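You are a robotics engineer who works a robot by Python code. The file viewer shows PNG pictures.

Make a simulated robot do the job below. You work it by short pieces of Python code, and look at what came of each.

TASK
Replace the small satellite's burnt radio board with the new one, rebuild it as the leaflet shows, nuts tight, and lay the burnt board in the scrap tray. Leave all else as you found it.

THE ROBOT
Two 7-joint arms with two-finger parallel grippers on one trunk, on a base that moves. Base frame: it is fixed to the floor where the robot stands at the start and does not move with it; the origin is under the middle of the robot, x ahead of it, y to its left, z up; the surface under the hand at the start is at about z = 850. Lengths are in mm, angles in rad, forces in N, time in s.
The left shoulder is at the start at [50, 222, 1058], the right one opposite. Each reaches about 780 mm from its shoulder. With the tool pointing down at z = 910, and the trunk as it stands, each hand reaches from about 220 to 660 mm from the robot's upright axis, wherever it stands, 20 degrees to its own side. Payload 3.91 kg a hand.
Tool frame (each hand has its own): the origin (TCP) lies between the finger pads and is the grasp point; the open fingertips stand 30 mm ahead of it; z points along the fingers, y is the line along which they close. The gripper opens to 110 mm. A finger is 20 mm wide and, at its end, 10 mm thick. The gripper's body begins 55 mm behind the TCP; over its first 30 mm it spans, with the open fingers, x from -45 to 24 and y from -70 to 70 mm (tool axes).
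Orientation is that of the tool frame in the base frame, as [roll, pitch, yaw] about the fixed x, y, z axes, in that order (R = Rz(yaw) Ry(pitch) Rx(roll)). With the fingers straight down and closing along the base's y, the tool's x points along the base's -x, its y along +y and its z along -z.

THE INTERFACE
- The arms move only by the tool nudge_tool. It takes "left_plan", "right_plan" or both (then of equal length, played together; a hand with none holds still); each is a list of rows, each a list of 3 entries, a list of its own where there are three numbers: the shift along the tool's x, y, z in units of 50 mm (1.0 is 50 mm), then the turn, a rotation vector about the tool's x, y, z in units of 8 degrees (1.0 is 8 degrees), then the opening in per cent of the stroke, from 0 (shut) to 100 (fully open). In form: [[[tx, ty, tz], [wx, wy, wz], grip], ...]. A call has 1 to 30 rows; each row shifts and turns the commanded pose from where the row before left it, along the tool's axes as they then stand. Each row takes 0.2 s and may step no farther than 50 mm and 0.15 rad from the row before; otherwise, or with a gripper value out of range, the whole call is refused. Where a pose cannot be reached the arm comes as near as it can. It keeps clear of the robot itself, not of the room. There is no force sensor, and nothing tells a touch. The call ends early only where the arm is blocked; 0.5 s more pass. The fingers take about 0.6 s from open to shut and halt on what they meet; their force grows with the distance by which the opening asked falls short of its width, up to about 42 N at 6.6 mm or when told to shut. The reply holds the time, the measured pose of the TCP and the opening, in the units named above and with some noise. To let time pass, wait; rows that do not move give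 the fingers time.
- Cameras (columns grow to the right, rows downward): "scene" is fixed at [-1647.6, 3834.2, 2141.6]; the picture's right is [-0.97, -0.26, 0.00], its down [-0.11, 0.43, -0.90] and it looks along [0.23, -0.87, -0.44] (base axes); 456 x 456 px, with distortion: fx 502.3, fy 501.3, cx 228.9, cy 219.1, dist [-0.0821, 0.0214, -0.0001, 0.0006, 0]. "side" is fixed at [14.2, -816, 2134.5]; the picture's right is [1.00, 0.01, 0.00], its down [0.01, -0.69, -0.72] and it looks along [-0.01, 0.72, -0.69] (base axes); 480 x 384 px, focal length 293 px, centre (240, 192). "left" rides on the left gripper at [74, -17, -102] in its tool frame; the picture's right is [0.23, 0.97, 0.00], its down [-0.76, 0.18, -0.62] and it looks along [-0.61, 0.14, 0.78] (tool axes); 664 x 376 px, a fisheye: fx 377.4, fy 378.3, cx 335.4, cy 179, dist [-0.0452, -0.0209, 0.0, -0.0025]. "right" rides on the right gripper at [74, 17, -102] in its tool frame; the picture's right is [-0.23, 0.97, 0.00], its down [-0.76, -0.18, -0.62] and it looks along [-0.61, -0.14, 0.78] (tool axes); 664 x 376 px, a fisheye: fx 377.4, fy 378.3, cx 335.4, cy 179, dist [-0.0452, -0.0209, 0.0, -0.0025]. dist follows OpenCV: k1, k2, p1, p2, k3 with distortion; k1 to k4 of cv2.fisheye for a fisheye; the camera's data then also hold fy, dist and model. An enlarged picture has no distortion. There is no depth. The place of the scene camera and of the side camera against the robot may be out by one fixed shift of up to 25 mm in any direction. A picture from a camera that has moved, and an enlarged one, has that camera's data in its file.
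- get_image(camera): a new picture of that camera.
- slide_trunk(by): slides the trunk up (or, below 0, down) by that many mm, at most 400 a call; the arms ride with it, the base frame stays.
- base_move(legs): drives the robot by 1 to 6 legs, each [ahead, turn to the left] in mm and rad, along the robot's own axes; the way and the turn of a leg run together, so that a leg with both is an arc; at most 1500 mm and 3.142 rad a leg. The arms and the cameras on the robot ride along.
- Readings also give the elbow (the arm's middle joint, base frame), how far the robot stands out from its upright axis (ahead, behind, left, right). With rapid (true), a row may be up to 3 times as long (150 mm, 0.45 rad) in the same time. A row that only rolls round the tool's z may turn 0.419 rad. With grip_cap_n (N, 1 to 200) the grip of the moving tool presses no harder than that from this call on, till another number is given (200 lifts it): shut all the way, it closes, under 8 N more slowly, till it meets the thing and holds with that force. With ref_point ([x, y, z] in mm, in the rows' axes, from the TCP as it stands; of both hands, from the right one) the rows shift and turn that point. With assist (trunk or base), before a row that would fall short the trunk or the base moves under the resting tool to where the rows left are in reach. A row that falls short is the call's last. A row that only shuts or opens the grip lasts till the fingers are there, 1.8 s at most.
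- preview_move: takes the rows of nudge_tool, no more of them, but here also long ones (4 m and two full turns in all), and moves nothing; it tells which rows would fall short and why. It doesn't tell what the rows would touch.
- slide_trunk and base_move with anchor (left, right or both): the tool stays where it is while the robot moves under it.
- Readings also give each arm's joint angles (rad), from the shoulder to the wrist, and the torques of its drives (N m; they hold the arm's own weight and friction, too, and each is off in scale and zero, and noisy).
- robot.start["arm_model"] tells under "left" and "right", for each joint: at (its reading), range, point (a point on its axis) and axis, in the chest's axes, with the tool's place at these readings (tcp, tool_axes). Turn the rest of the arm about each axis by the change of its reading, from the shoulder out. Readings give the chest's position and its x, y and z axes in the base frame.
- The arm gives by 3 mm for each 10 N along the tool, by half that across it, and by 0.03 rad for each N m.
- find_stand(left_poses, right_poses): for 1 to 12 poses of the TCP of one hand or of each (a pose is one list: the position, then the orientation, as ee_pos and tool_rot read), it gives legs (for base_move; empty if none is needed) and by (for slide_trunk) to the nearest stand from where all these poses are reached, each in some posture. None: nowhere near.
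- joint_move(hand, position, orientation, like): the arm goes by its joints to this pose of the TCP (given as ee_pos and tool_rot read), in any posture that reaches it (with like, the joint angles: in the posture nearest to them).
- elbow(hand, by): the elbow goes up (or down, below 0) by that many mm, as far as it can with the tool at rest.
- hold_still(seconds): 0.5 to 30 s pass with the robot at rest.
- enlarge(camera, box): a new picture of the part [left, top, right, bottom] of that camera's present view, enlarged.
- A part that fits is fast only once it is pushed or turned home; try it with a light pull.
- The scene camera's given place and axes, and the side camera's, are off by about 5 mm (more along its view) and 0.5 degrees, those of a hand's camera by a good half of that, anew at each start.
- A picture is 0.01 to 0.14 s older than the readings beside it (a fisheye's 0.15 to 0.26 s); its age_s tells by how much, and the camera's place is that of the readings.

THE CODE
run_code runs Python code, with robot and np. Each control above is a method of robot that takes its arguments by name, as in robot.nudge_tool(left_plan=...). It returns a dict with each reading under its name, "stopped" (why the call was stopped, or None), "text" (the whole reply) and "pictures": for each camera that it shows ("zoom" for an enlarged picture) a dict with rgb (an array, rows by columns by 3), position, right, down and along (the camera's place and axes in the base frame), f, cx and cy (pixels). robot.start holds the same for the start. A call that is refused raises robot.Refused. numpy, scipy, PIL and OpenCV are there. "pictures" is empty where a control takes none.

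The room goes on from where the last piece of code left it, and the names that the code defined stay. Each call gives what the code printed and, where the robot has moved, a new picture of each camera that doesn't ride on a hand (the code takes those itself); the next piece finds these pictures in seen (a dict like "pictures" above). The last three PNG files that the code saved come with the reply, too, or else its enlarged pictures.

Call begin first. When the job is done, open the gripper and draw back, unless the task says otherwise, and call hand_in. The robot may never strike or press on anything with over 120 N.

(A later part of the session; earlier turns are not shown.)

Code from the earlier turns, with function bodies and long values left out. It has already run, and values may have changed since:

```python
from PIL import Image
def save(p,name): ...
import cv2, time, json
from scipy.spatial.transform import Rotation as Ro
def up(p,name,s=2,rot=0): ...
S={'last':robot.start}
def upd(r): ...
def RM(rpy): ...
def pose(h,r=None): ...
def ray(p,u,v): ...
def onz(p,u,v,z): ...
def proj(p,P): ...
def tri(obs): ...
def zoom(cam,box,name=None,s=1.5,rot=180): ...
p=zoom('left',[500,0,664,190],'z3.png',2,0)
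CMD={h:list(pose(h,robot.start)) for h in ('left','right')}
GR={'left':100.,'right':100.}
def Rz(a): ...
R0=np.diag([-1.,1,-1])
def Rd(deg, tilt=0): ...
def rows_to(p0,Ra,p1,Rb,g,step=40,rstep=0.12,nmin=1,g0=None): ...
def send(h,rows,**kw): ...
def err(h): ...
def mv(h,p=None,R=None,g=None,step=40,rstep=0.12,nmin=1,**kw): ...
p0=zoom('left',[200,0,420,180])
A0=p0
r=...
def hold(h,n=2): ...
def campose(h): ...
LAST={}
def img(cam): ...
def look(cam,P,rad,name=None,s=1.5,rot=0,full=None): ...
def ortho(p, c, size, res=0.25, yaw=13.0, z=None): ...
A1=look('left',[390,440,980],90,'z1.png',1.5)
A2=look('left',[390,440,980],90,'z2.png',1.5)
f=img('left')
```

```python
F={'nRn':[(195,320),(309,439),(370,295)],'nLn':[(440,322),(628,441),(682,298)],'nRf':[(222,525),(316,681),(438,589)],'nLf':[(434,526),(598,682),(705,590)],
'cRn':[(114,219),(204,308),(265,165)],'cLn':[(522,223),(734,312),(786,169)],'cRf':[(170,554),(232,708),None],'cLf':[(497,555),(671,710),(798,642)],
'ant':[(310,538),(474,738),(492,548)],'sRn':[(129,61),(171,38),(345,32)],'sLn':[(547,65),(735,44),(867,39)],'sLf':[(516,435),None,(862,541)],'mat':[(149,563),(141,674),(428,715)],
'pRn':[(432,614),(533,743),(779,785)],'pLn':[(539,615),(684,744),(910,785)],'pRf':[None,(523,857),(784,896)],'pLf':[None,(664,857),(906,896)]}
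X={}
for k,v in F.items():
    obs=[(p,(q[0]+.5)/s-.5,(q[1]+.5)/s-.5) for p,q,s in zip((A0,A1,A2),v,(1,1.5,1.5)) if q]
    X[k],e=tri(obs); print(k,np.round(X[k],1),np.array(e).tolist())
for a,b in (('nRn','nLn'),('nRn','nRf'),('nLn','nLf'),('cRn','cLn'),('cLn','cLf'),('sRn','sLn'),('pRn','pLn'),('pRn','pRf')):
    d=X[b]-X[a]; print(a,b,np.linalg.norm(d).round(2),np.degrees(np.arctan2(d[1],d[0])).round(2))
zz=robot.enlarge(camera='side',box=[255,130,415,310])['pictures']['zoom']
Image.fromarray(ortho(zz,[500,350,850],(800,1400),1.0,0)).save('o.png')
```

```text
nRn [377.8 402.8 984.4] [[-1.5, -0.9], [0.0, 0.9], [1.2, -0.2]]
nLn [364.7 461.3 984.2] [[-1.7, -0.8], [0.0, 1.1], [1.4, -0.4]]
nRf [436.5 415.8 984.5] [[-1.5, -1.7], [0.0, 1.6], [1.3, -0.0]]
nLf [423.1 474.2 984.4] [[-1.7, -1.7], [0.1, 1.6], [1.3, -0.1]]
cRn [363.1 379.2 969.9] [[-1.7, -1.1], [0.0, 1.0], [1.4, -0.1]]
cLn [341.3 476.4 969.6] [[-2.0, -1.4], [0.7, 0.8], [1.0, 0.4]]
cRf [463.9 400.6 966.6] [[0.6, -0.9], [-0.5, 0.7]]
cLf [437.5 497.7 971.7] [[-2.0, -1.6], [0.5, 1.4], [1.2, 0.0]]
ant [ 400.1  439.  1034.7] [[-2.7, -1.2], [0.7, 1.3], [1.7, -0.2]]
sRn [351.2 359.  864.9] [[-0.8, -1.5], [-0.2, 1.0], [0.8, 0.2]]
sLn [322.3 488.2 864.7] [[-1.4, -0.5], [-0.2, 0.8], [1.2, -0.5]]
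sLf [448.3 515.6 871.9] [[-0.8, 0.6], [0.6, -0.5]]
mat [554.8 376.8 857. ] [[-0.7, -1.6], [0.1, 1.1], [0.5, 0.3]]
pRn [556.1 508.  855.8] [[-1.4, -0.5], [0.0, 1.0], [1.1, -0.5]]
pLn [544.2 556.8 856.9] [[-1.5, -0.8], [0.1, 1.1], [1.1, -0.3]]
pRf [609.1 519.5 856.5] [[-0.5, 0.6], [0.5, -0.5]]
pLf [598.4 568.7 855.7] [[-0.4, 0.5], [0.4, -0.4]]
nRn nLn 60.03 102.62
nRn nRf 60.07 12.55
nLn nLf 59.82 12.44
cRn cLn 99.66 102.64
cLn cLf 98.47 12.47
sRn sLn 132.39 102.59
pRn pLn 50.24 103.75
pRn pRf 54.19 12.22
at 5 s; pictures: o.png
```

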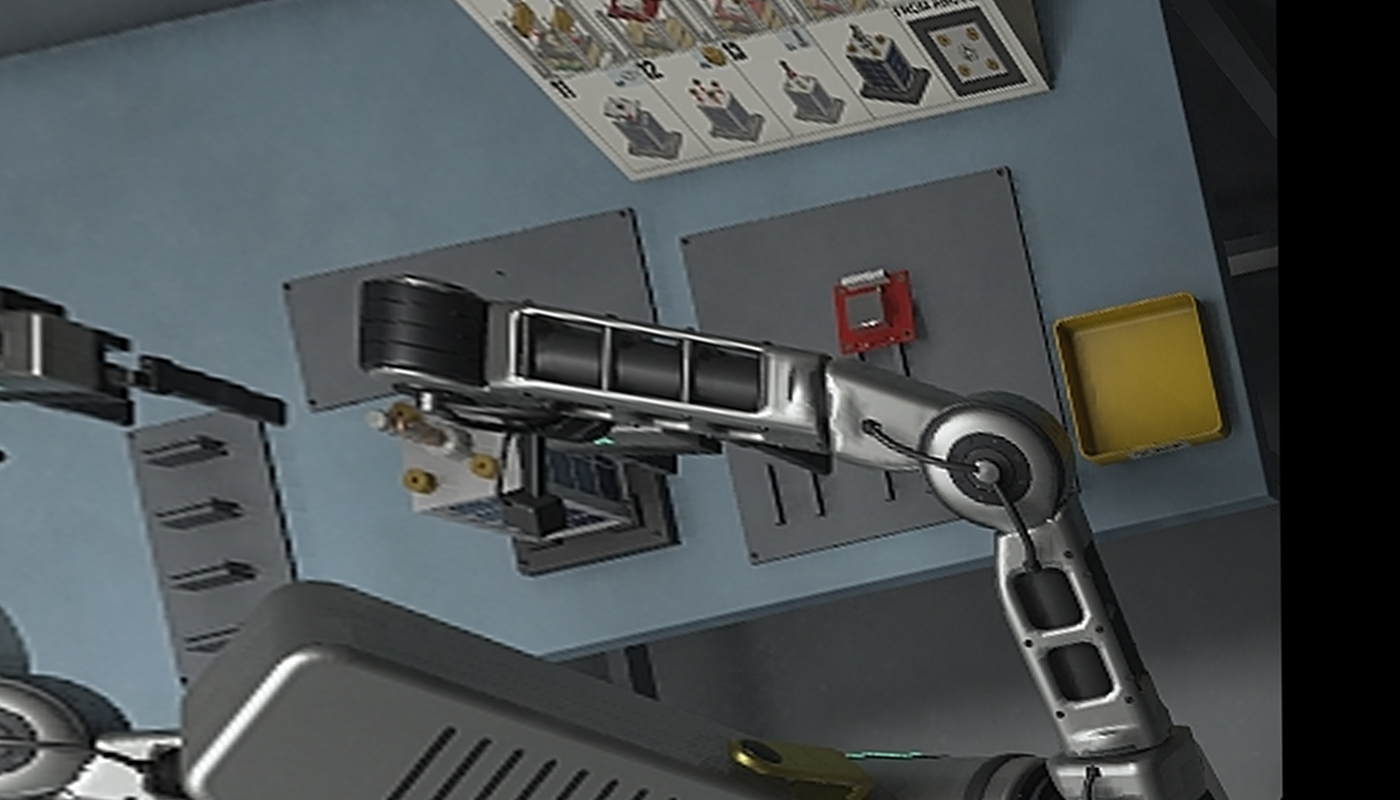

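```python
p=zoom('scene',[40,60,200,240],'z1.png',2,0)
p=zoom('scene',[0,120,140,310],'z2.png',2,0)
p=zoom('side',[180,200,400,384],'z3.png',2,0)
```

```text
at 5 s; pictures: z1.png, z2.png, z3.png
```

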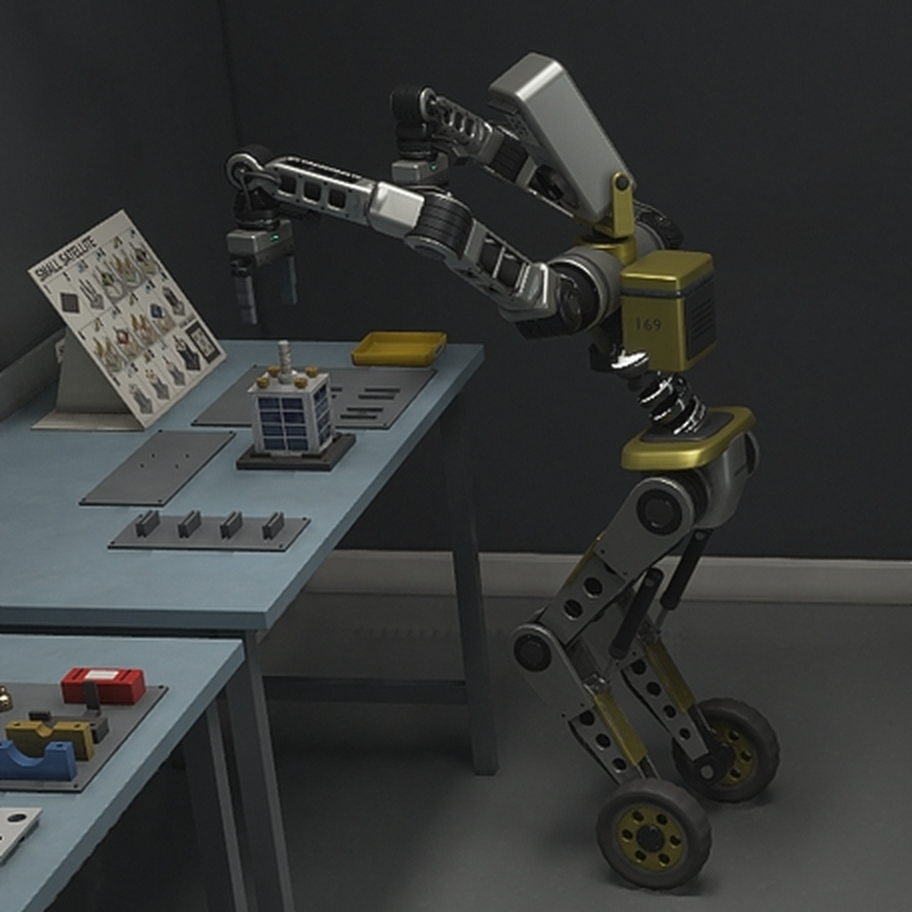

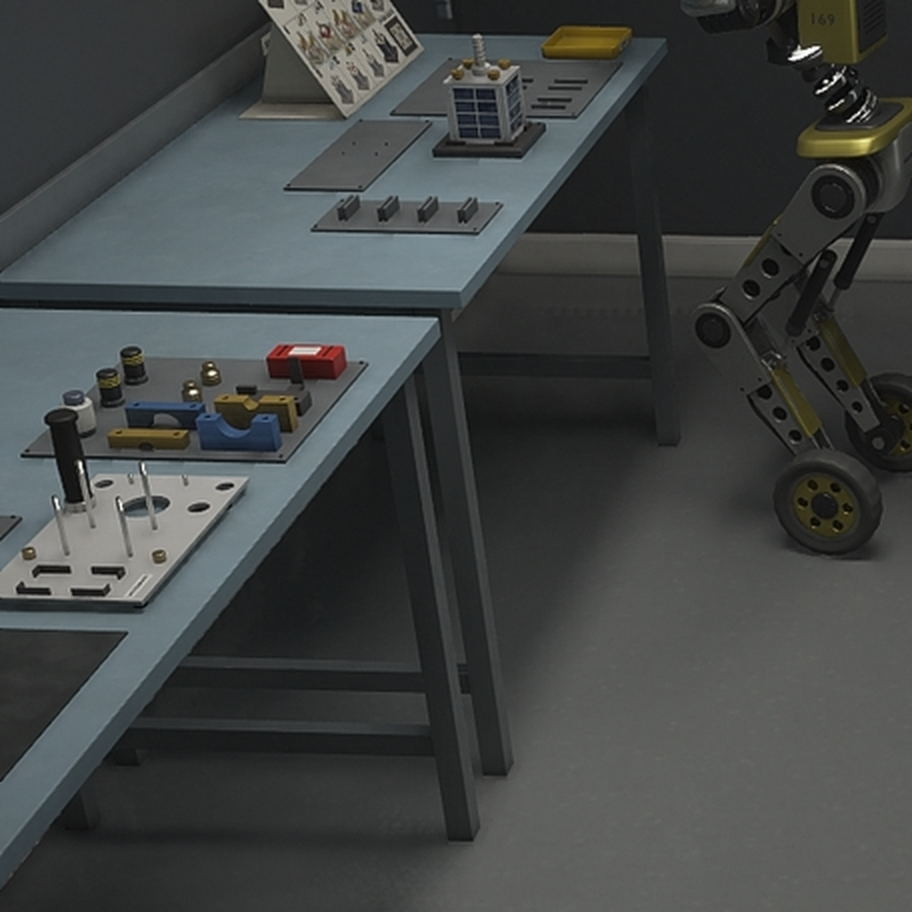

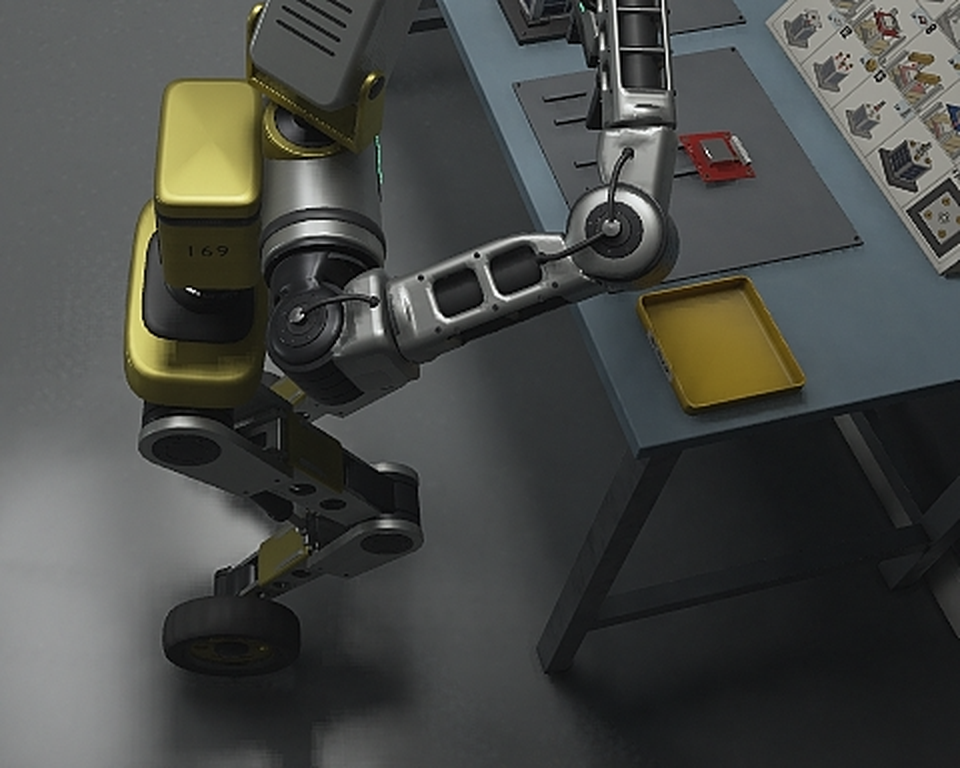

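```python
def st():
    r=S['last']
    for h in ('left','right'): print(h,r[h+'_ee_pos'],r[h+'_tool_rot'],'w',r[h+'_gripper_width'],'q',r[h+'_joint angles'],'el',r[h+'_elbow'])
    print('t',r['time_s'],'base',r['robot x, y, heading'],'chest',r['chest position'],r['trunk travel left (down, up)'])
def sync():
    for h in ('left','right'): CMD[h]=list(pose(h))
r=upd(robot.slide_trunk(by=100)); sync(); st()
mv('right',[350,-250,1180],Rd(0)); mv('left',[350,250,1180],Rd(0)); st()
r=upd(robot.base_move(legs=[[-250,0],[0,np.radians(75.9)],[321,0],[0,np.radians(-63.35)]])); print(r['stopped']); sync(); st()
```

```text
left [380.1, 500.3, 1227.5] [-3.14, 0.001, -3.139] w 109.9 q [-0.201, 2.248, 0.279, 1.206, 2.194, -1.81, -0.12] el [105.3, 449.4, 1337.5]
right [337.2, 57.0, 1243.8] [3.141, -0.001, 3.14] w 109.9 q [2.063, -0.017, -1.189, 1.319, -1.14, 2.014, -1.611] el [308.4, -199.1, 1304.3]
t 7.1 base [-1.8, -0.4, -0.002] chest [0.6, -0.9, 1156.3] [-400.0, 82.0]
left [349.2, 250.7, 1181.2] [3.136, -0.001, -3.141] w 109.9 q [-0.262, 2.342, 0.667, 1.923, 2.358, -1.55, 0.712] el [121.3, 428.8, 1361.4]
right [349.6, -249.2, 1180.1] [3.141, -0.001, 3.14] w 109.9 q [2.201, 1.014, -1.587, 1.923, -1.058, 1.929, -2.142] el [189.8, -460.5, 1256.6]
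t 11.1 base [-1.8, -0.4, -0.002] chest [0.5, 0.8, 1157.5] [-400.0, 82.0]
None
left [113.4, 631.2, 1181.0] [3.141, -0.002, -2.924] w 109.9 q [-0.262, 2.342, 0.665, 1.923, 2.36, -1.55, 0.709] el [-148.4, 754.3, 1362.8]
right [223.1, 142.9, 1180.6] [3.139, 0.0, -2.922] w 109.9 q [2.199, 1.016, -1.583, 1.923, -1.058, 1.93, -2.142] el [114.7, -98.2, 1259.4]
t 20.6 base [-168.8, 312.8, 0.219] chest [-172.7, 310.8, 1158.6] [-400.0, 83.0]
at 21 s; pictures: scene, side
```

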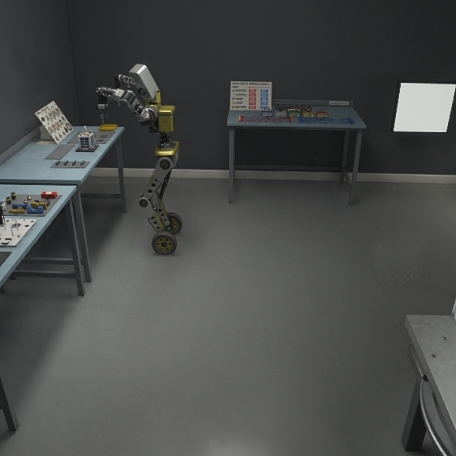

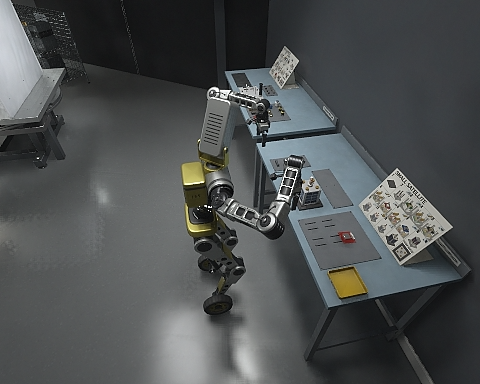

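```python
r=upd(robot.base_move(legs=[[170,0]])); print(r['stopped']); st()
YAW=np.radians(12.55); RW=Rz(YAW); CW=np.array([400.5,438.5,0])
def toW(P): return RW.T@(np.array(P,float)-CW)
def toB(P): return RW@np.array(P,float)+CW
def pose(h,r=None):
    r=r or S['last']; return toW(r[h+'_ee_pos']), RW.T@RM(r[h+'_tool_rot'])
# nominal camera mounts in the tool frame, from the first pictures
CAL={'left':np.zeros(6),'right':np.zeros(6)}
def conv(p,cam):
    q=dict(p); q['cam']=cam
    q['pos0']=toW(p['position']); M=RW.T@np.c_[p['right'],p['down'],p['along']]
    U,_,Vt=np.linalg.svd(M); q['R0']=U@Vt
    return recal(q)
def recal(q,c=None):
    if c is None: c=CAL.get(q['cam'],np.zeros(6))
    R=q['R0']@Ro.from_rotvec(c[3:]).as_matrix()
    q['position']=q['pos0']+q['R0']@c[:3]; q['right'],q['down'],q['along']=R[:,0],R[:,1],R[:,2]
    return q
def img(cam):
    p=conv(robot.get_image(camera=cam)['pictures'][cam],cam); LAST[cam]=p; return p
def zoom(cam,box,name=None,s=1.5,rot=0):
    p=conv(robot.enlarge(camera=cam,box=[int(round(b)) for b in box])['pictures']['zoom'],cam)
    if name: up(p,name,s,rot)
    return p
def ortho(p,c,size,res=0.25):
    sx,sy=(size,size) if np.isscalar(size) else size
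    H=int(round(sx/res));W=int(round(sy/res))
    uu,vv=np.meshgrid(np.arange(W),np.arange(H))
    P=np.array(c,float)+np.c_[(H/2-vv.ravel())*res,(W/2-uu.ravel())*res,0*uu.ravel()]
    q=proj(p,P).reshape(H,W,2).astype(np.float32)
    return cv2.remap(np.asarray(p['rgb']).astype(np.uint8),q[...,0],q[...,1],cv2.INTER_CUBIC)
def st():
    r=S['last']
    for h in ('left','right'):
        p,R=pose(h); e=Ro.from_matrix(R@R0.T).as_euler('xyz',degrees=True)
        print(h,p.round(1),'rpy',e.round(2),'w',r[h+'_gripper_width'],'q',np.round(r[h+'_joint angles'],2).tolist(),'el',toW(r[h+'_elbow']).round(0))
    print('t',r['time_s'],'chest',toW(r['chest position']).round(1),r['trunk travel left (down, up)'])
hold('left',3); sync(); st()
# arm model
AM=robot.start['arm_model']
def fk(h,q):
    m=AM[h]; R=np.eye(3); t=np.zeros(3); pts=[]
    for i in range(7):
        a=np.array(m['axis'][i]);a=a/np.linalg.norm(a);c=np.array(m['point'][i])
        pts.append(R@c+t)
        Ri=Ro.from_rotvec(a*(q[i]-m['at'][i])).as_matrix(); t=R@(c-Ri@c)+t; R=R@Ri
    return R@np.array(m['tcp'])+t, R@np.array(m['tool_axes']).T, pts
def chest():
    r=S['last']; return toW(r['chest position']), RW.T@np.array(r['chest axes']).T
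for h in ('left','right'):
    c,Rc=chest(); p,R,pts=fk(h,S['last'][h+'_joint angles']); print(Rc@p+c, Rc@pts[3]+c)
up(img('left'),'l.png',1.5,180); up(img('right'),'r.png',1.5,180)
```

```text
None
left [279.1, 668.5, 1180.1] [3.141, -0.002, -2.924] w 109.9 q [-0.262, 2.342, 0.665, 1.923, 2.36, -1.55, 0.71] el [20.6, 790.5, 1363.0]
right [387.9, 180.3, 1179.6] [3.14, 0.0, -2.922] w 109.9 q [2.199, 1.016, -1.583, 1.923, -1.058, 1.93, -2.142] el [281.1, -61.7, 1256.9]
t 22.4 base [-6.5, 348.5, 0.221] chest [-6.2, 348.4, 1158.2] [-400.0, 83.0]
left [ -68.1  250.9 1180.2] rpy [ 0.03  0.11 -0.08] w 109.9 q [-0.26, 2.34, 0.66, 1.92, 2.36, -1.55, 0.71] el [-294.  426. 1363.]
right [ -68.1 -249.4 1179.7] rpy [0.09 0.   0.03] w 109.9 q [2.2, 1.02, -1.58, 1.92, -1.06, 1.93, -2.14] el [-225. -463. 1258.]
t 23.0 chest [-4.1620e+02  5.0000e-01  1.1583e+03] [-400.0, 83.0]
[ -67.38045953  250.40833423 1180.74399826] [-294.77226628  427.46308837 1363.15546127]
[ -67.17290979 -249.66548877 1180.97798659] [-225.82415925 -464.25980326 1260.17152482]
at 23 s; pictures: scene, side, l.png, r.png
```

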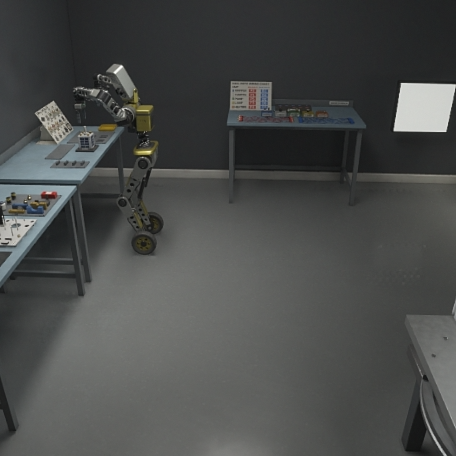

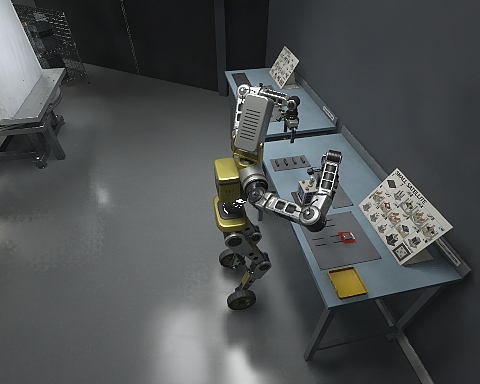

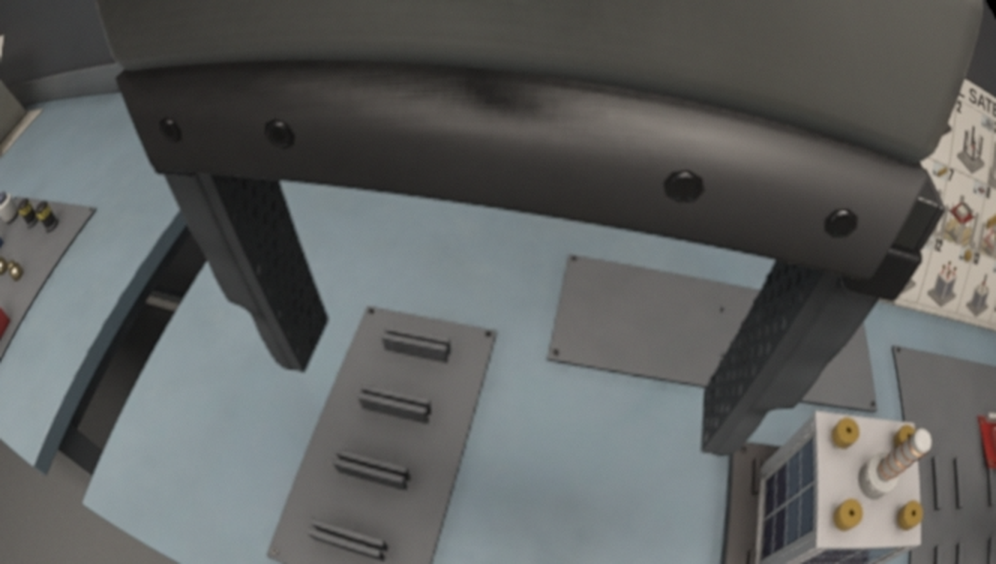

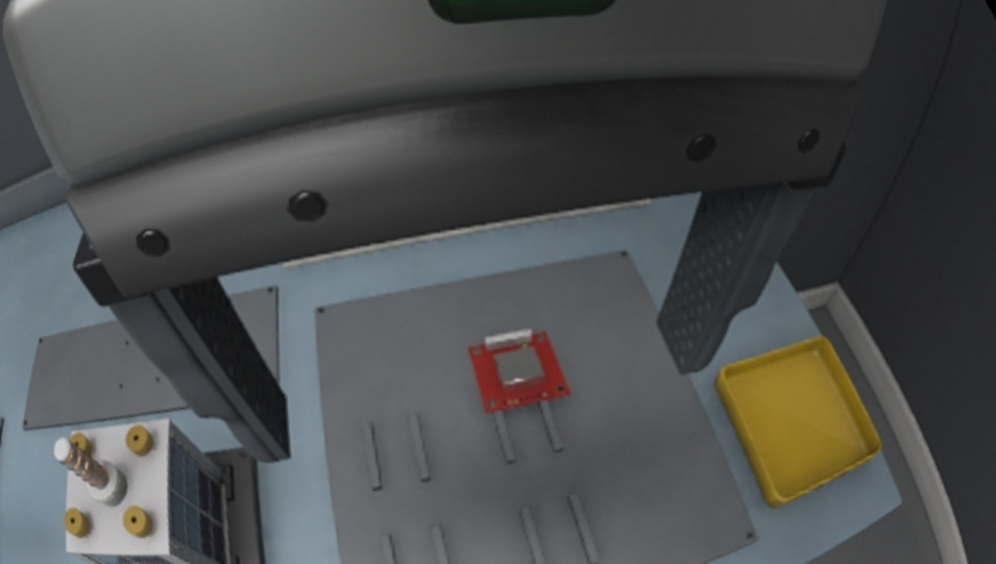

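```python
from scipy.optimize import least_squares
np.set_printoptions(suppress=True,linewidth=160)
LIM=np.array(AM['left']['range'])
def ik(h,p,R,q0,w=1e-2):
    c,Rc=chest(); pc=Rc.T@(np.array(p,float)-c); Rt=Rc.T@R
    mid=LIM.mean(1); half=(LIM[:,1]-LIM[:,0])/2
    def f(q):
        a,B,_=fk(h,q); return np.r_[(a-pc)/10,Ro.from_matrix(B@Rt.T).as_rotvec()*30,w*((q-mid)/half)**3*5]
    s=least_squares(f,np.clip(q0,LIM[:,0]+1e-3,LIM[:,1]-1e-3),bounds=(LIM[:,0],LIM[:,1]))
    a,B,pts=fk(h,s.x)
    return s.x,np.linalg.norm(s.fun[:6]),Rc@pts[3]+c,np.min(np.minimum(s.x-LIM[:,0],LIM[:,1]-s.x))
rng=np.random.default_rng(0)
t0=time.time()
for h in ('left','right'):
    sols=[]
    for i in range(14):
        q,e,el,m=ik(h,[0,0,1010],Rd(0),rng.uniform(LIM[:,0],LIM[:,1]))
        if e<0.02 and not any(np.abs(q-s).max()<0.2 for s in sols): sols.append(q); print(h,q.round(2),el.round(0),round(m,2))
print(time.time()-t0)
```

```text
left [ 1.8   0.25 -1.71  1.63  1.79 -1.47  1.36] [ -80.  276. 1223.] 0.53
left [ 1.85  0.24 -1.77  1.63 -1.31  1.43 -1.8 ] [ -83.  274. 1235.] 0.58
right [ 1.8   0.25 -1.71  1.63  1.79 -1.47  1.36] [ -80. -276. 1223.] 0.53
right [ 1.85  0.24 -1.77  1.63 -1.31  1.43 -1.8 ] [ -83. -274. 1235.] 0.58
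1.5634710788726807
at 23 s; pictures: none, as the robot has not moved
```

```python
r=upd(robot.elbow(hand='left',by=-130)); print(r['stopped']); st()
def settle(h,n=3): 
    hold(h,n)
VIEWS={'left':[],'right':[]}
def calview(h,yaw,tilt,roll,dist,off=0):
    R=Rd(yaw,tilt)@Ro.from_euler('x',np.radians(roll)).as_matrix()
    T=np.array([0,0,975.]); sg=-1 if h=='left' else 1
    cam=np.array([74,17*sg,-102.]); d=np.array([-np.sin(np.radians(22)),np.sin(np.radians(off))-0.05*sg,np.cos(np.radians(22))]); d/=np.linalg.norm(d)
    p=T-R@(cam+d*dist)
    lo=min((p+R@np.array([a,b,30]))[2] for a in(-10,10) for b in (-65,65))
    if lo<1060: p[2]+=1060-lo
    r=mv(h,p,R); settle(h,4)
    v=look(h,[0,0,950],85); VIEWS[h].append(v); print(h,p.round(0),err(h),S['last'][h+'_joint angles']); return v
for a in [(0,0,0,260),(35,0,0,260),(-35,0,0,260),(-70,0,0,270),(-30,15,0,270),(0,-12,10,270),(0,15,-10,300)]:
    calview('left',*a)
def sheet(ps,name,n=3,s=440):
    ims=[cv2.resize(np.asarray(p['rgb'] if isinstance(p,dict) else p).astype(np.uint8),(s,s),interpolation=cv2.INTER_AREA) for p in ps]
    while len(ims)%n: ims.append(ims[0]*0)
    Image.fromarray(np.vstack([np.hstack(ims[i:i+n]) for i in range(0,len(ims),n)])).save(name)
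sheet(VIEWS['left'],'s.png',4,380)
```

```text
None
left [ -67.9  251.2 1180.1] rpy [-0.09  0.    0.03] w 109.9 q [-1.08, 2.13, 1.73, 1.92, 2.05, -2.0, 1.04] el [-216.  465. 1242.]
right [ -67.9 -249.2 1179.7] rpy [0.09 0.   0.03] w 109.9 q [2.2, 1.02, -1.58, 1.92, -1.06, 1.93, -2.14] el [-225. -463. 1258.]
t 24.8 chest [-416.     0.  1158.5] [-400.0, 83.0]
left [ -23.    4. 1114.] (array([-17.58,  96.87,  26.73]), array([ 0.03,  0.11, -0.08])) [-1.042, 2.562, 1.518, 1.831, 2.061, -1.686, 1.269]
left [ -21.  -10. 1114.] (array([-17.18, 110.23,  25.33]), array([ -0.49,  -0.12, -28.72])) [-1.049, 2.557, 1.522, 1.833, 2.058, -1.679, 1.379]
left [ -17.   17. 1114.] (array([ -5.96, 104.49,  26.83]), array([ -0.25,  -0.33, -28.63])) [-0.927, 2.531, 1.346, 1.798, 2.11, -1.606, 0.028]
left [  -6.   27. 1123.] (array([-1.79, 99.3 , 26.47]), array([ -0.3 ,  -0.53, -28.58])) [-0.937, 2.543, 1.358, 1.726, 2.103, -1.639, -0.628]
left [  12.   -3. 1125.] (array([-20.56, 126.29,  24.02]), array([-12.72,  -6.6 , -62.62])) [-1.133, 2.557, 1.609, 1.707, 1.974, -1.813, -0.447]
left [ -57.   29. 1111.] (array([ 45.24, 165.97,   6.72]), array([-12.39,  -6.6 , -62.54])) [-0.909, 2.136, 1.143, 1.803, 2.36, -1.361, -0.417]
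left [   8.  -29. 1152.] (array([-39.83, 153.24,  23.63]), array([-13.26,  -6.75, -62.38])) [-0.944, 2.562, 1.487, 1.749, 2.093, -1.787, 0.07]
at 42 s; pictures: scene, side, s.png
```

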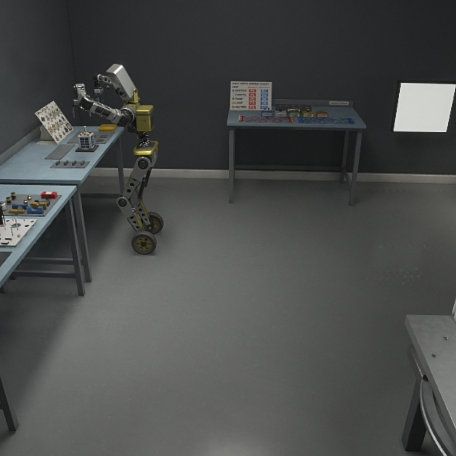

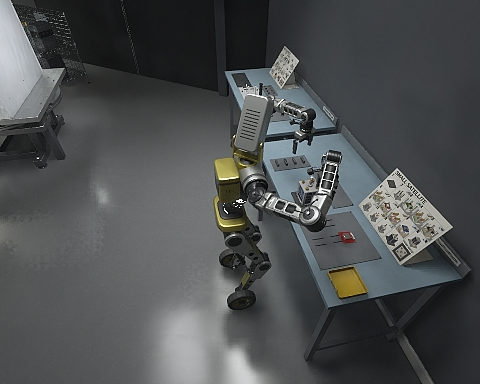

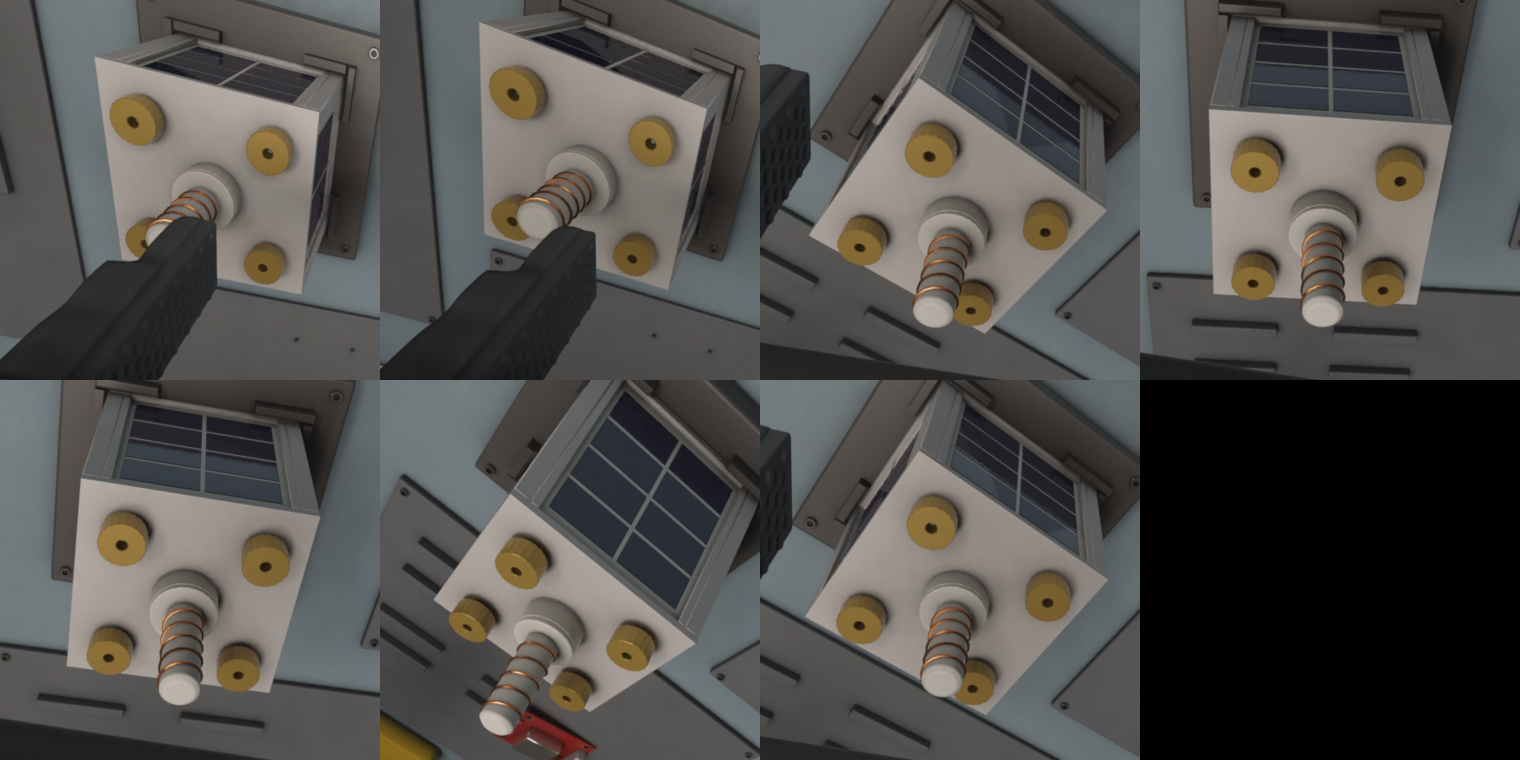

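```python
print(S['last']['text'])
sync()
rows=rows_to(*CMD['left'],np.array([-23,4,1114.]),Rd(0),100)
r=robot.preview_move(left_plan=rows); print(r.keys()); print(r['text'])
rows=rows_to(*CMD['left'],np.array([-50,250,1180.]),Rd(0),100)
r=robot.preview_move(left_plan=rows); print(r['text'])
r=mv('left',[-50,250,1180.],Rd(0)); print(r['text']); st()
q,e,el,m=ik('left',[-50,250,1180],Rd(0),[1.8,0.9,-1.7,1.9,1.9,-1.6,1.0]); print(q,e,el,m)
```

```text
time_s: 41.9
left_ee_pos: [342.3, 553.3, 1176.1]
left_tool_rot: [3.096, -0.05, 2.246]
left_gripper_width: 109.9
left_joint angles: [-0.944, 2.562, 1.487, 1.749, 2.093, -1.787, 0.07]
left_joint torques: [11.12, 1.14, 5.22, -1.73, -0.04, 0.06, 0.02]
left_elbow: [168.9, 763.1, 1310.0]
right_ee_pos: [388.2, 180.3, 1179.7]
right_tool_rot: [3.14, 0.0, -2.922]
right_gripper_width: 109.9
right_joint angles: [2.199, 1.016, -1.583, 1.923, -1.058, 1.93, -2.142]
right_joint torques: [8.63, -2.9, 4.36, -2.39, 0.02, 0.07, 0.01]
right_elbow: [281.5, -61.9, 1258.4]
left joints allow a turn about the tool's z of: [3.142, -2.967]
trunk travel left (down, up): [-400.0, 83.0]
robot x, y, heading: [-4.9, 346.7, 0.216]
stands out: [452.0, 293.0, 429.0, 527.0]
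chest position: [-6.6, 347.1, 1159.3]
chest axes: [[0.9762, 0.2167, 0.0], [-0.2167, 0.9762, 0.0], [0.0, 0.0, 1.0]]
dict_keys(['stopped', 'text', 'left hand would fall short', 'pictures'])
left hand would fall short: row 1, 2, 3, 4, 5, 6, 7, 8, 9, 10 (row 1: joint 2 at its end (1 is at the shoulder); short by 12.0 mm and 0.105 rad; another posture of the arm reaches the last pose; with assist the robot looks for a place from which the rows are in reach)
every row is in reach
time_s: 44.4
left_ee_pos: [297.1, 670.5, 1178.9]
left_tool_rot: [3.139, 0.0, -2.916]
left_gripper_width: 109.9
left_joint angles: [-0.637, 2.204, 1.134, 1.861, 2.166, -1.759, 0.866]
left_joint torques: [8.53, 4.84, 4.9, -2.52, -0.05, 0.06, -0.04]
left_elbow: [61.8, 825.9, 1306.2]
right_ee_pos: [388.2, 180.1, 1179.7]
right_tool_rot: [3.14, 0.0, -2.922]
right_gripper_width: 109.9
right_joint angles: [2.199, 1.014, -1.583, 1.922, -1.056, 1.932, -2.142]
right_joint torques: [8.82, -2.85, 4.68, -2.46, 0.0, 0.09, -0.08]
right_elbow: [279.9, -66.4, 1255.2]
left joints allow a turn about the tool's z of: [4.014, -2.443]
trunk travel left (down, up): [-400.0, 83.0]
robot x, y, heading: [-4.9, 346.7, 0.216]
stands out: [414.0, 293.0, 522.0, 527.0]
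chest position: [-6.2, 347.8, 1156.8]
chest axes: [[0.9762, 0.2167, 0.0], [-0.2167, 0.9762, 0.0002], [0.0, -0.0002, 1.0]]
left [ -50.5  248.9 1178.9] rpy [0.15 0.   0.38] w 109.9 q [-0.64, 2.2, 1.13, 1.86, 2.17, -1.76, 0.87] el [-246.  452. 1306.]
right [ -68.2 -249.6 1179.7] rpy [0.09 0.   0.03] w 109.9 q [2.2, 1.01, -1.58, 1.92, -1.06, 1.93, -2.14] el [-227. -467. 1255.]
t 44.4 chest [-416.7   -0.2 1156.8] [-400.0, 83.0]
[ 2.31587256  0.9743998  -1.76420468  1.85796334  2.09682951 -1.85909062  0.92106685] 9.620788531127703e-05 [-229.03803888  457.13588015 1278.56061408] 0.14803938427838426
at 44 s; pictures: scene, side
```

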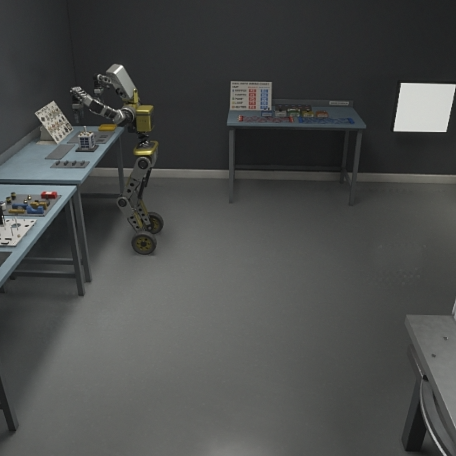

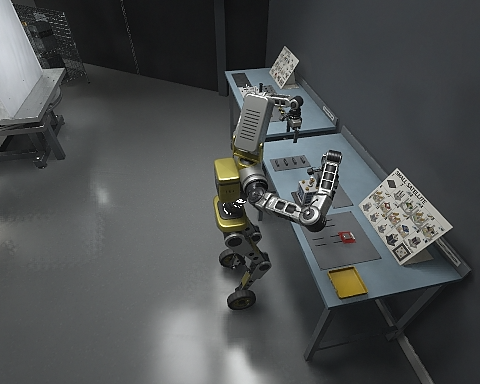

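```python
def jm(h,p,R,like=None):
    kw={} if like is None else {'like':[float(x) for x in like]}
    r=upd(robot.joint_move(hand=h,position=toB(p).tolist(),orientation=Ro.from_matrix(RW@R).as_euler('xyz').tolist(),**kw))
    CMD[h]=[np.array(p,float),R.copy()]
    if r['stopped']: print('STOPPED',r['stopped'])
    return r
class Short(Exception): pass
def send(h,rows,chk=True,**kw):
    r=None
    for i in range(0,len(rows),30):
        ch=rows[i:i+30]
        if chk and any(np.abs(np.r_[x[0],x[1]]).max()>0.1 for x in ch):
            pv=robot.preview_move(**{h+'_plan':ch})
            if 'every row is in reach' not in pv['text']:
                if i>0: CMD[h]=list(pose(h))
                raise Short('preview: '+pv['text'])
        r=upd(robot.nudge_tool(**{h+'_plan':ch},**kw))
        if r['stopped'] or 'short' in r['text']:
            CMD[h]=list(pose(h)); raise Short(str(r['stopped'])+' | '+r['text'])
    return r
r=jm('left',[-50,250,1180],Rd(0),[2.3,0.97,-1.76,1.86,2.1,-1.86,0.92]); print(r['text']); hold('left',3); st(); print(err('left'))
```

```text
time_s: 50.4
left_ee_pos: [297.6, 669.7, 1179.3]
left_tool_rot: [-3.138, 0.0, -2.922]
left_gripper_width: 109.9
left_joint angles: [2.391, 0.963, -1.862, 1.857, 2.124, -1.819, 0.897]
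left_joint torques: [8.78, -3.51, 5.55, -1.74, -0.08, 0.09, 0.07]
left_elbow: [69.6, 833.1, 1288.0]
right_ee_pos: [388.0, 180.2, 1179.9]
right_tool_rot: [3.14, 0.0, -2.922]
right_gripper_width: 109.9
right_joint angles: [2.197, 1.014, -1.58, 1.922, -1.058, 1.932, -2.14]
right_joint torques: [9.3, -3.34, 4.89, -2.39, -0.02, 0.08, 0.03]
right_elbow: [279.9, -66.4, 1255.2]
trunk travel left (down, up): [-400.0, 83.0]
robot x, y, heading: [-4.9, 346.7, 0.216]
stands out: [415.0, 293.0, 524.0, 527.0]
chest position: [-6.4, 347.9, 1156.9]
chest axes: [[0.9762, 0.2167, 0.0002], [-0.2167, 0.9762, 0.0], [-0.0002, -0.0001, 1.0]]
left [ -50.  248. 1179.] rpy [-0.26  0.    0.03] w 109.9 q [2.39, 0.96, -1.86, 1.86, 2.12, -1.82, 0.9] el [-237.  457. 1288.]
right [ -68.1 -249.4 1179.8] rpy [0.09 0.   0.03] w 109.9 q [2.2, 1.01, -1.58, 1.92, -1.06, 1.93, -2.14] el [-227. -467. 1255.]
t 51.1 chest [-416.6    0.  1157. ] [-400.0, 83.0]
(array([-0.01, -2.01, -1.  ]), array([-0.26, -0.  ,  0.03]))
at 51 s; pictures: scene, side
```

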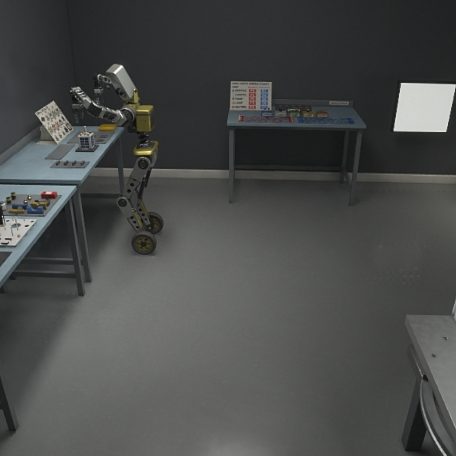

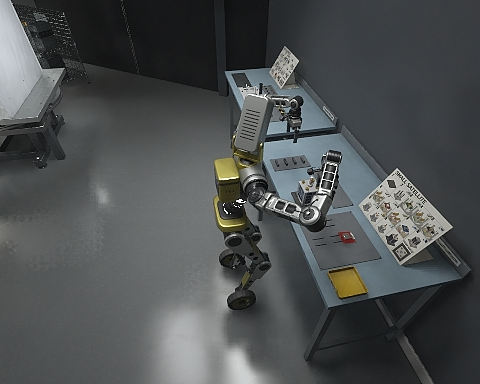

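```python
OLDV=VIEWS['left']; VIEWS={'left':[],'right':[]}
for a in [(0,0,0,260),(35,0,0,260),(70,0,0,260),(-35,0,0,260),(-70,0,0,270),(-110,0,0,270),(-30,15,0,270),(0,-12,10,270),(0,15,-10,300)]:
    try: calview('left',*a)
    except Short as e: print(a,e)
mv('left',[-50,250,1180],Rd(0))
for a in [(0,0,0,260),(-35,0,0,260),(-70,0,0,260),(35,0,0,260),(70,0,0,270),(30,15,0,270),(0,-12,-10,270),(0,15,10,300)]:
    try: calview('right',*a)
    except Short as e: print(a,e)
sheet(VIEWS['left'],'s.png',5,300);sheet(VIEWS['right'],'s2.png',5,300); st()
```

```text
left [ -23.    4. 1114.] (array([-1.24, -0.92,  1.43]), array([-0.26, -0.  ,  0.03])) [2.187, 0.244, -1.829, 1.625, 2.164, -1.463, 1.272]
left [ -21.  -10. 1114.] (array([ 0.41, -0.33, -1.47]), array([ 0.01,  0.15, -0.02])) [2.25, 0.173, -1.915, 1.576, 2.25, -1.407, 1.834]
left [ -12.  -20. 1114.] (array([0.88, 0.27, 0.33]), array([ 0.05,  0.14, -0.3 ])) [2.309, 0.099, -2.012, 1.506, 2.349, -1.358, 2.367]
left [ -17.   17. 1114.] (array([0.71, 0.05, 0.33]), array([ 0.2 , -0.07, -0.1 ])) [2.107, 0.29, -1.745, 1.627, 2.08, -1.539, 0.67]
left [  -6.   27. 1123.] (array([ 0.47, -0.07, -0.63]), array([-0.09,  0.07, -0.05])) [2.04, 0.316, -1.656, 1.588, 2.018, -1.625, 0.045]
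left [  13.   24. 1123.] (array([ 0.92, -0.04, -1.83]), array([-0.05, -0.14,  0.01])) [1.977, 0.29, -1.599, 1.508, 1.953, -1.679, -0.688]
left [  12.   -3. 1125.] (array([-0.88,  0.21, -0.98]), array([-0.2 ,  0.06,  0.17])) [2.044, 0.047, -1.784, 1.154, 2.217, -1.824, 0.562]
left [ -57.   29. 1111.] (array([-0.13, -0.56, -1.28]), array([-0.  , -0.15, -0.31])) [2.29, 0.478, -1.841, 2.032, 1.991, -1.187, 1.44]
left [   8.  -29. 1152.] (array([-1.63, -0.53,  0.13]), array([ 0.17, -0.05,  0.22])) [2.107, -0.105, -1.84, 0.956, 2.316, -1.923, 1.016]
right [ -23.   -4. 1114.] (array([ 0.95, -2.39,  0.23]), array([0.09, 0.  , 0.03])) [2.035, 0.269, -1.646, 1.625, -1.122, 1.599, -1.798]
right [ -21.   10. 1114.] (array([-0.01, -1.61, -0.17]), array([-0.2 ,  0.07, -0.1 ])) [2.093, 0.211, -1.724, 1.578, -1.059, 1.541, -1.211]
right [ -12.   20. 1114.] (array([ 0.46, -1.19,  0.33]), array([-0.08, -0.12,  0.06])) [2.136, 0.159, -1.794, 1.51, -1.005, 1.499, -0.654]
right [ -17.  -17. 1114.] (array([-0.27, -0.98, -1.27]), array([-0.04,  0.11, -0.08])) [1.963, 0.302, -1.571, 1.628, -1.187, 1.665, -2.41]
right [  -6.  -27. 1123.] (array([ 0.01, -1.39,  0.17]), array([-0.09,  0.25, -0.01])) [1.782, 0.295, -1.326, 1.59, -1.351, 1.869, -3.012]
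right [  12.    3. 1125.] (array([-0.48, -0.89,  0.02]), array([ 0.17,  0.11, -0.06])) [1.967, 0.059, -1.655, 1.155, -1.033, 1.892, -2.532]
right [ -57.  -29. 1111.] (array([-1.11, -0.91,  0.62]), array([ 0.12,  0.08, -0.12])) [2.117, 0.508, -1.651, 2.033, -1.257, 1.342, -1.639]
right [   8.   29. 1152.] (array([-0.02, -1.62, -0.37]), array([ 0.11,  0.18, -0.28])) [2.07, -0.096, -1.77, 0.948, -0.887, 1.957, -2.108]
left [ -50.2  249.5 1179. ] rpy [0.32 0.   0.03] w 109.9 q [2.4, 0.96, -1.88, 1.86, 2.13, -1.82, 0.9] el [-235.  457. 1292.]
right [   7.9   26.9 1152.1] rpy [-9.89 15.18 -0.25] w 109.9 q [2.07, -0.1, -1.77, 0.95, -0.89, 1.96, -2.11] el [-105. -175. 1294.]
t 102.6 chest [-415.3   -1.  1156.3] [-400.0, 83.0]
at 103 s; pictures: scene, side, s.png, s2.png
```

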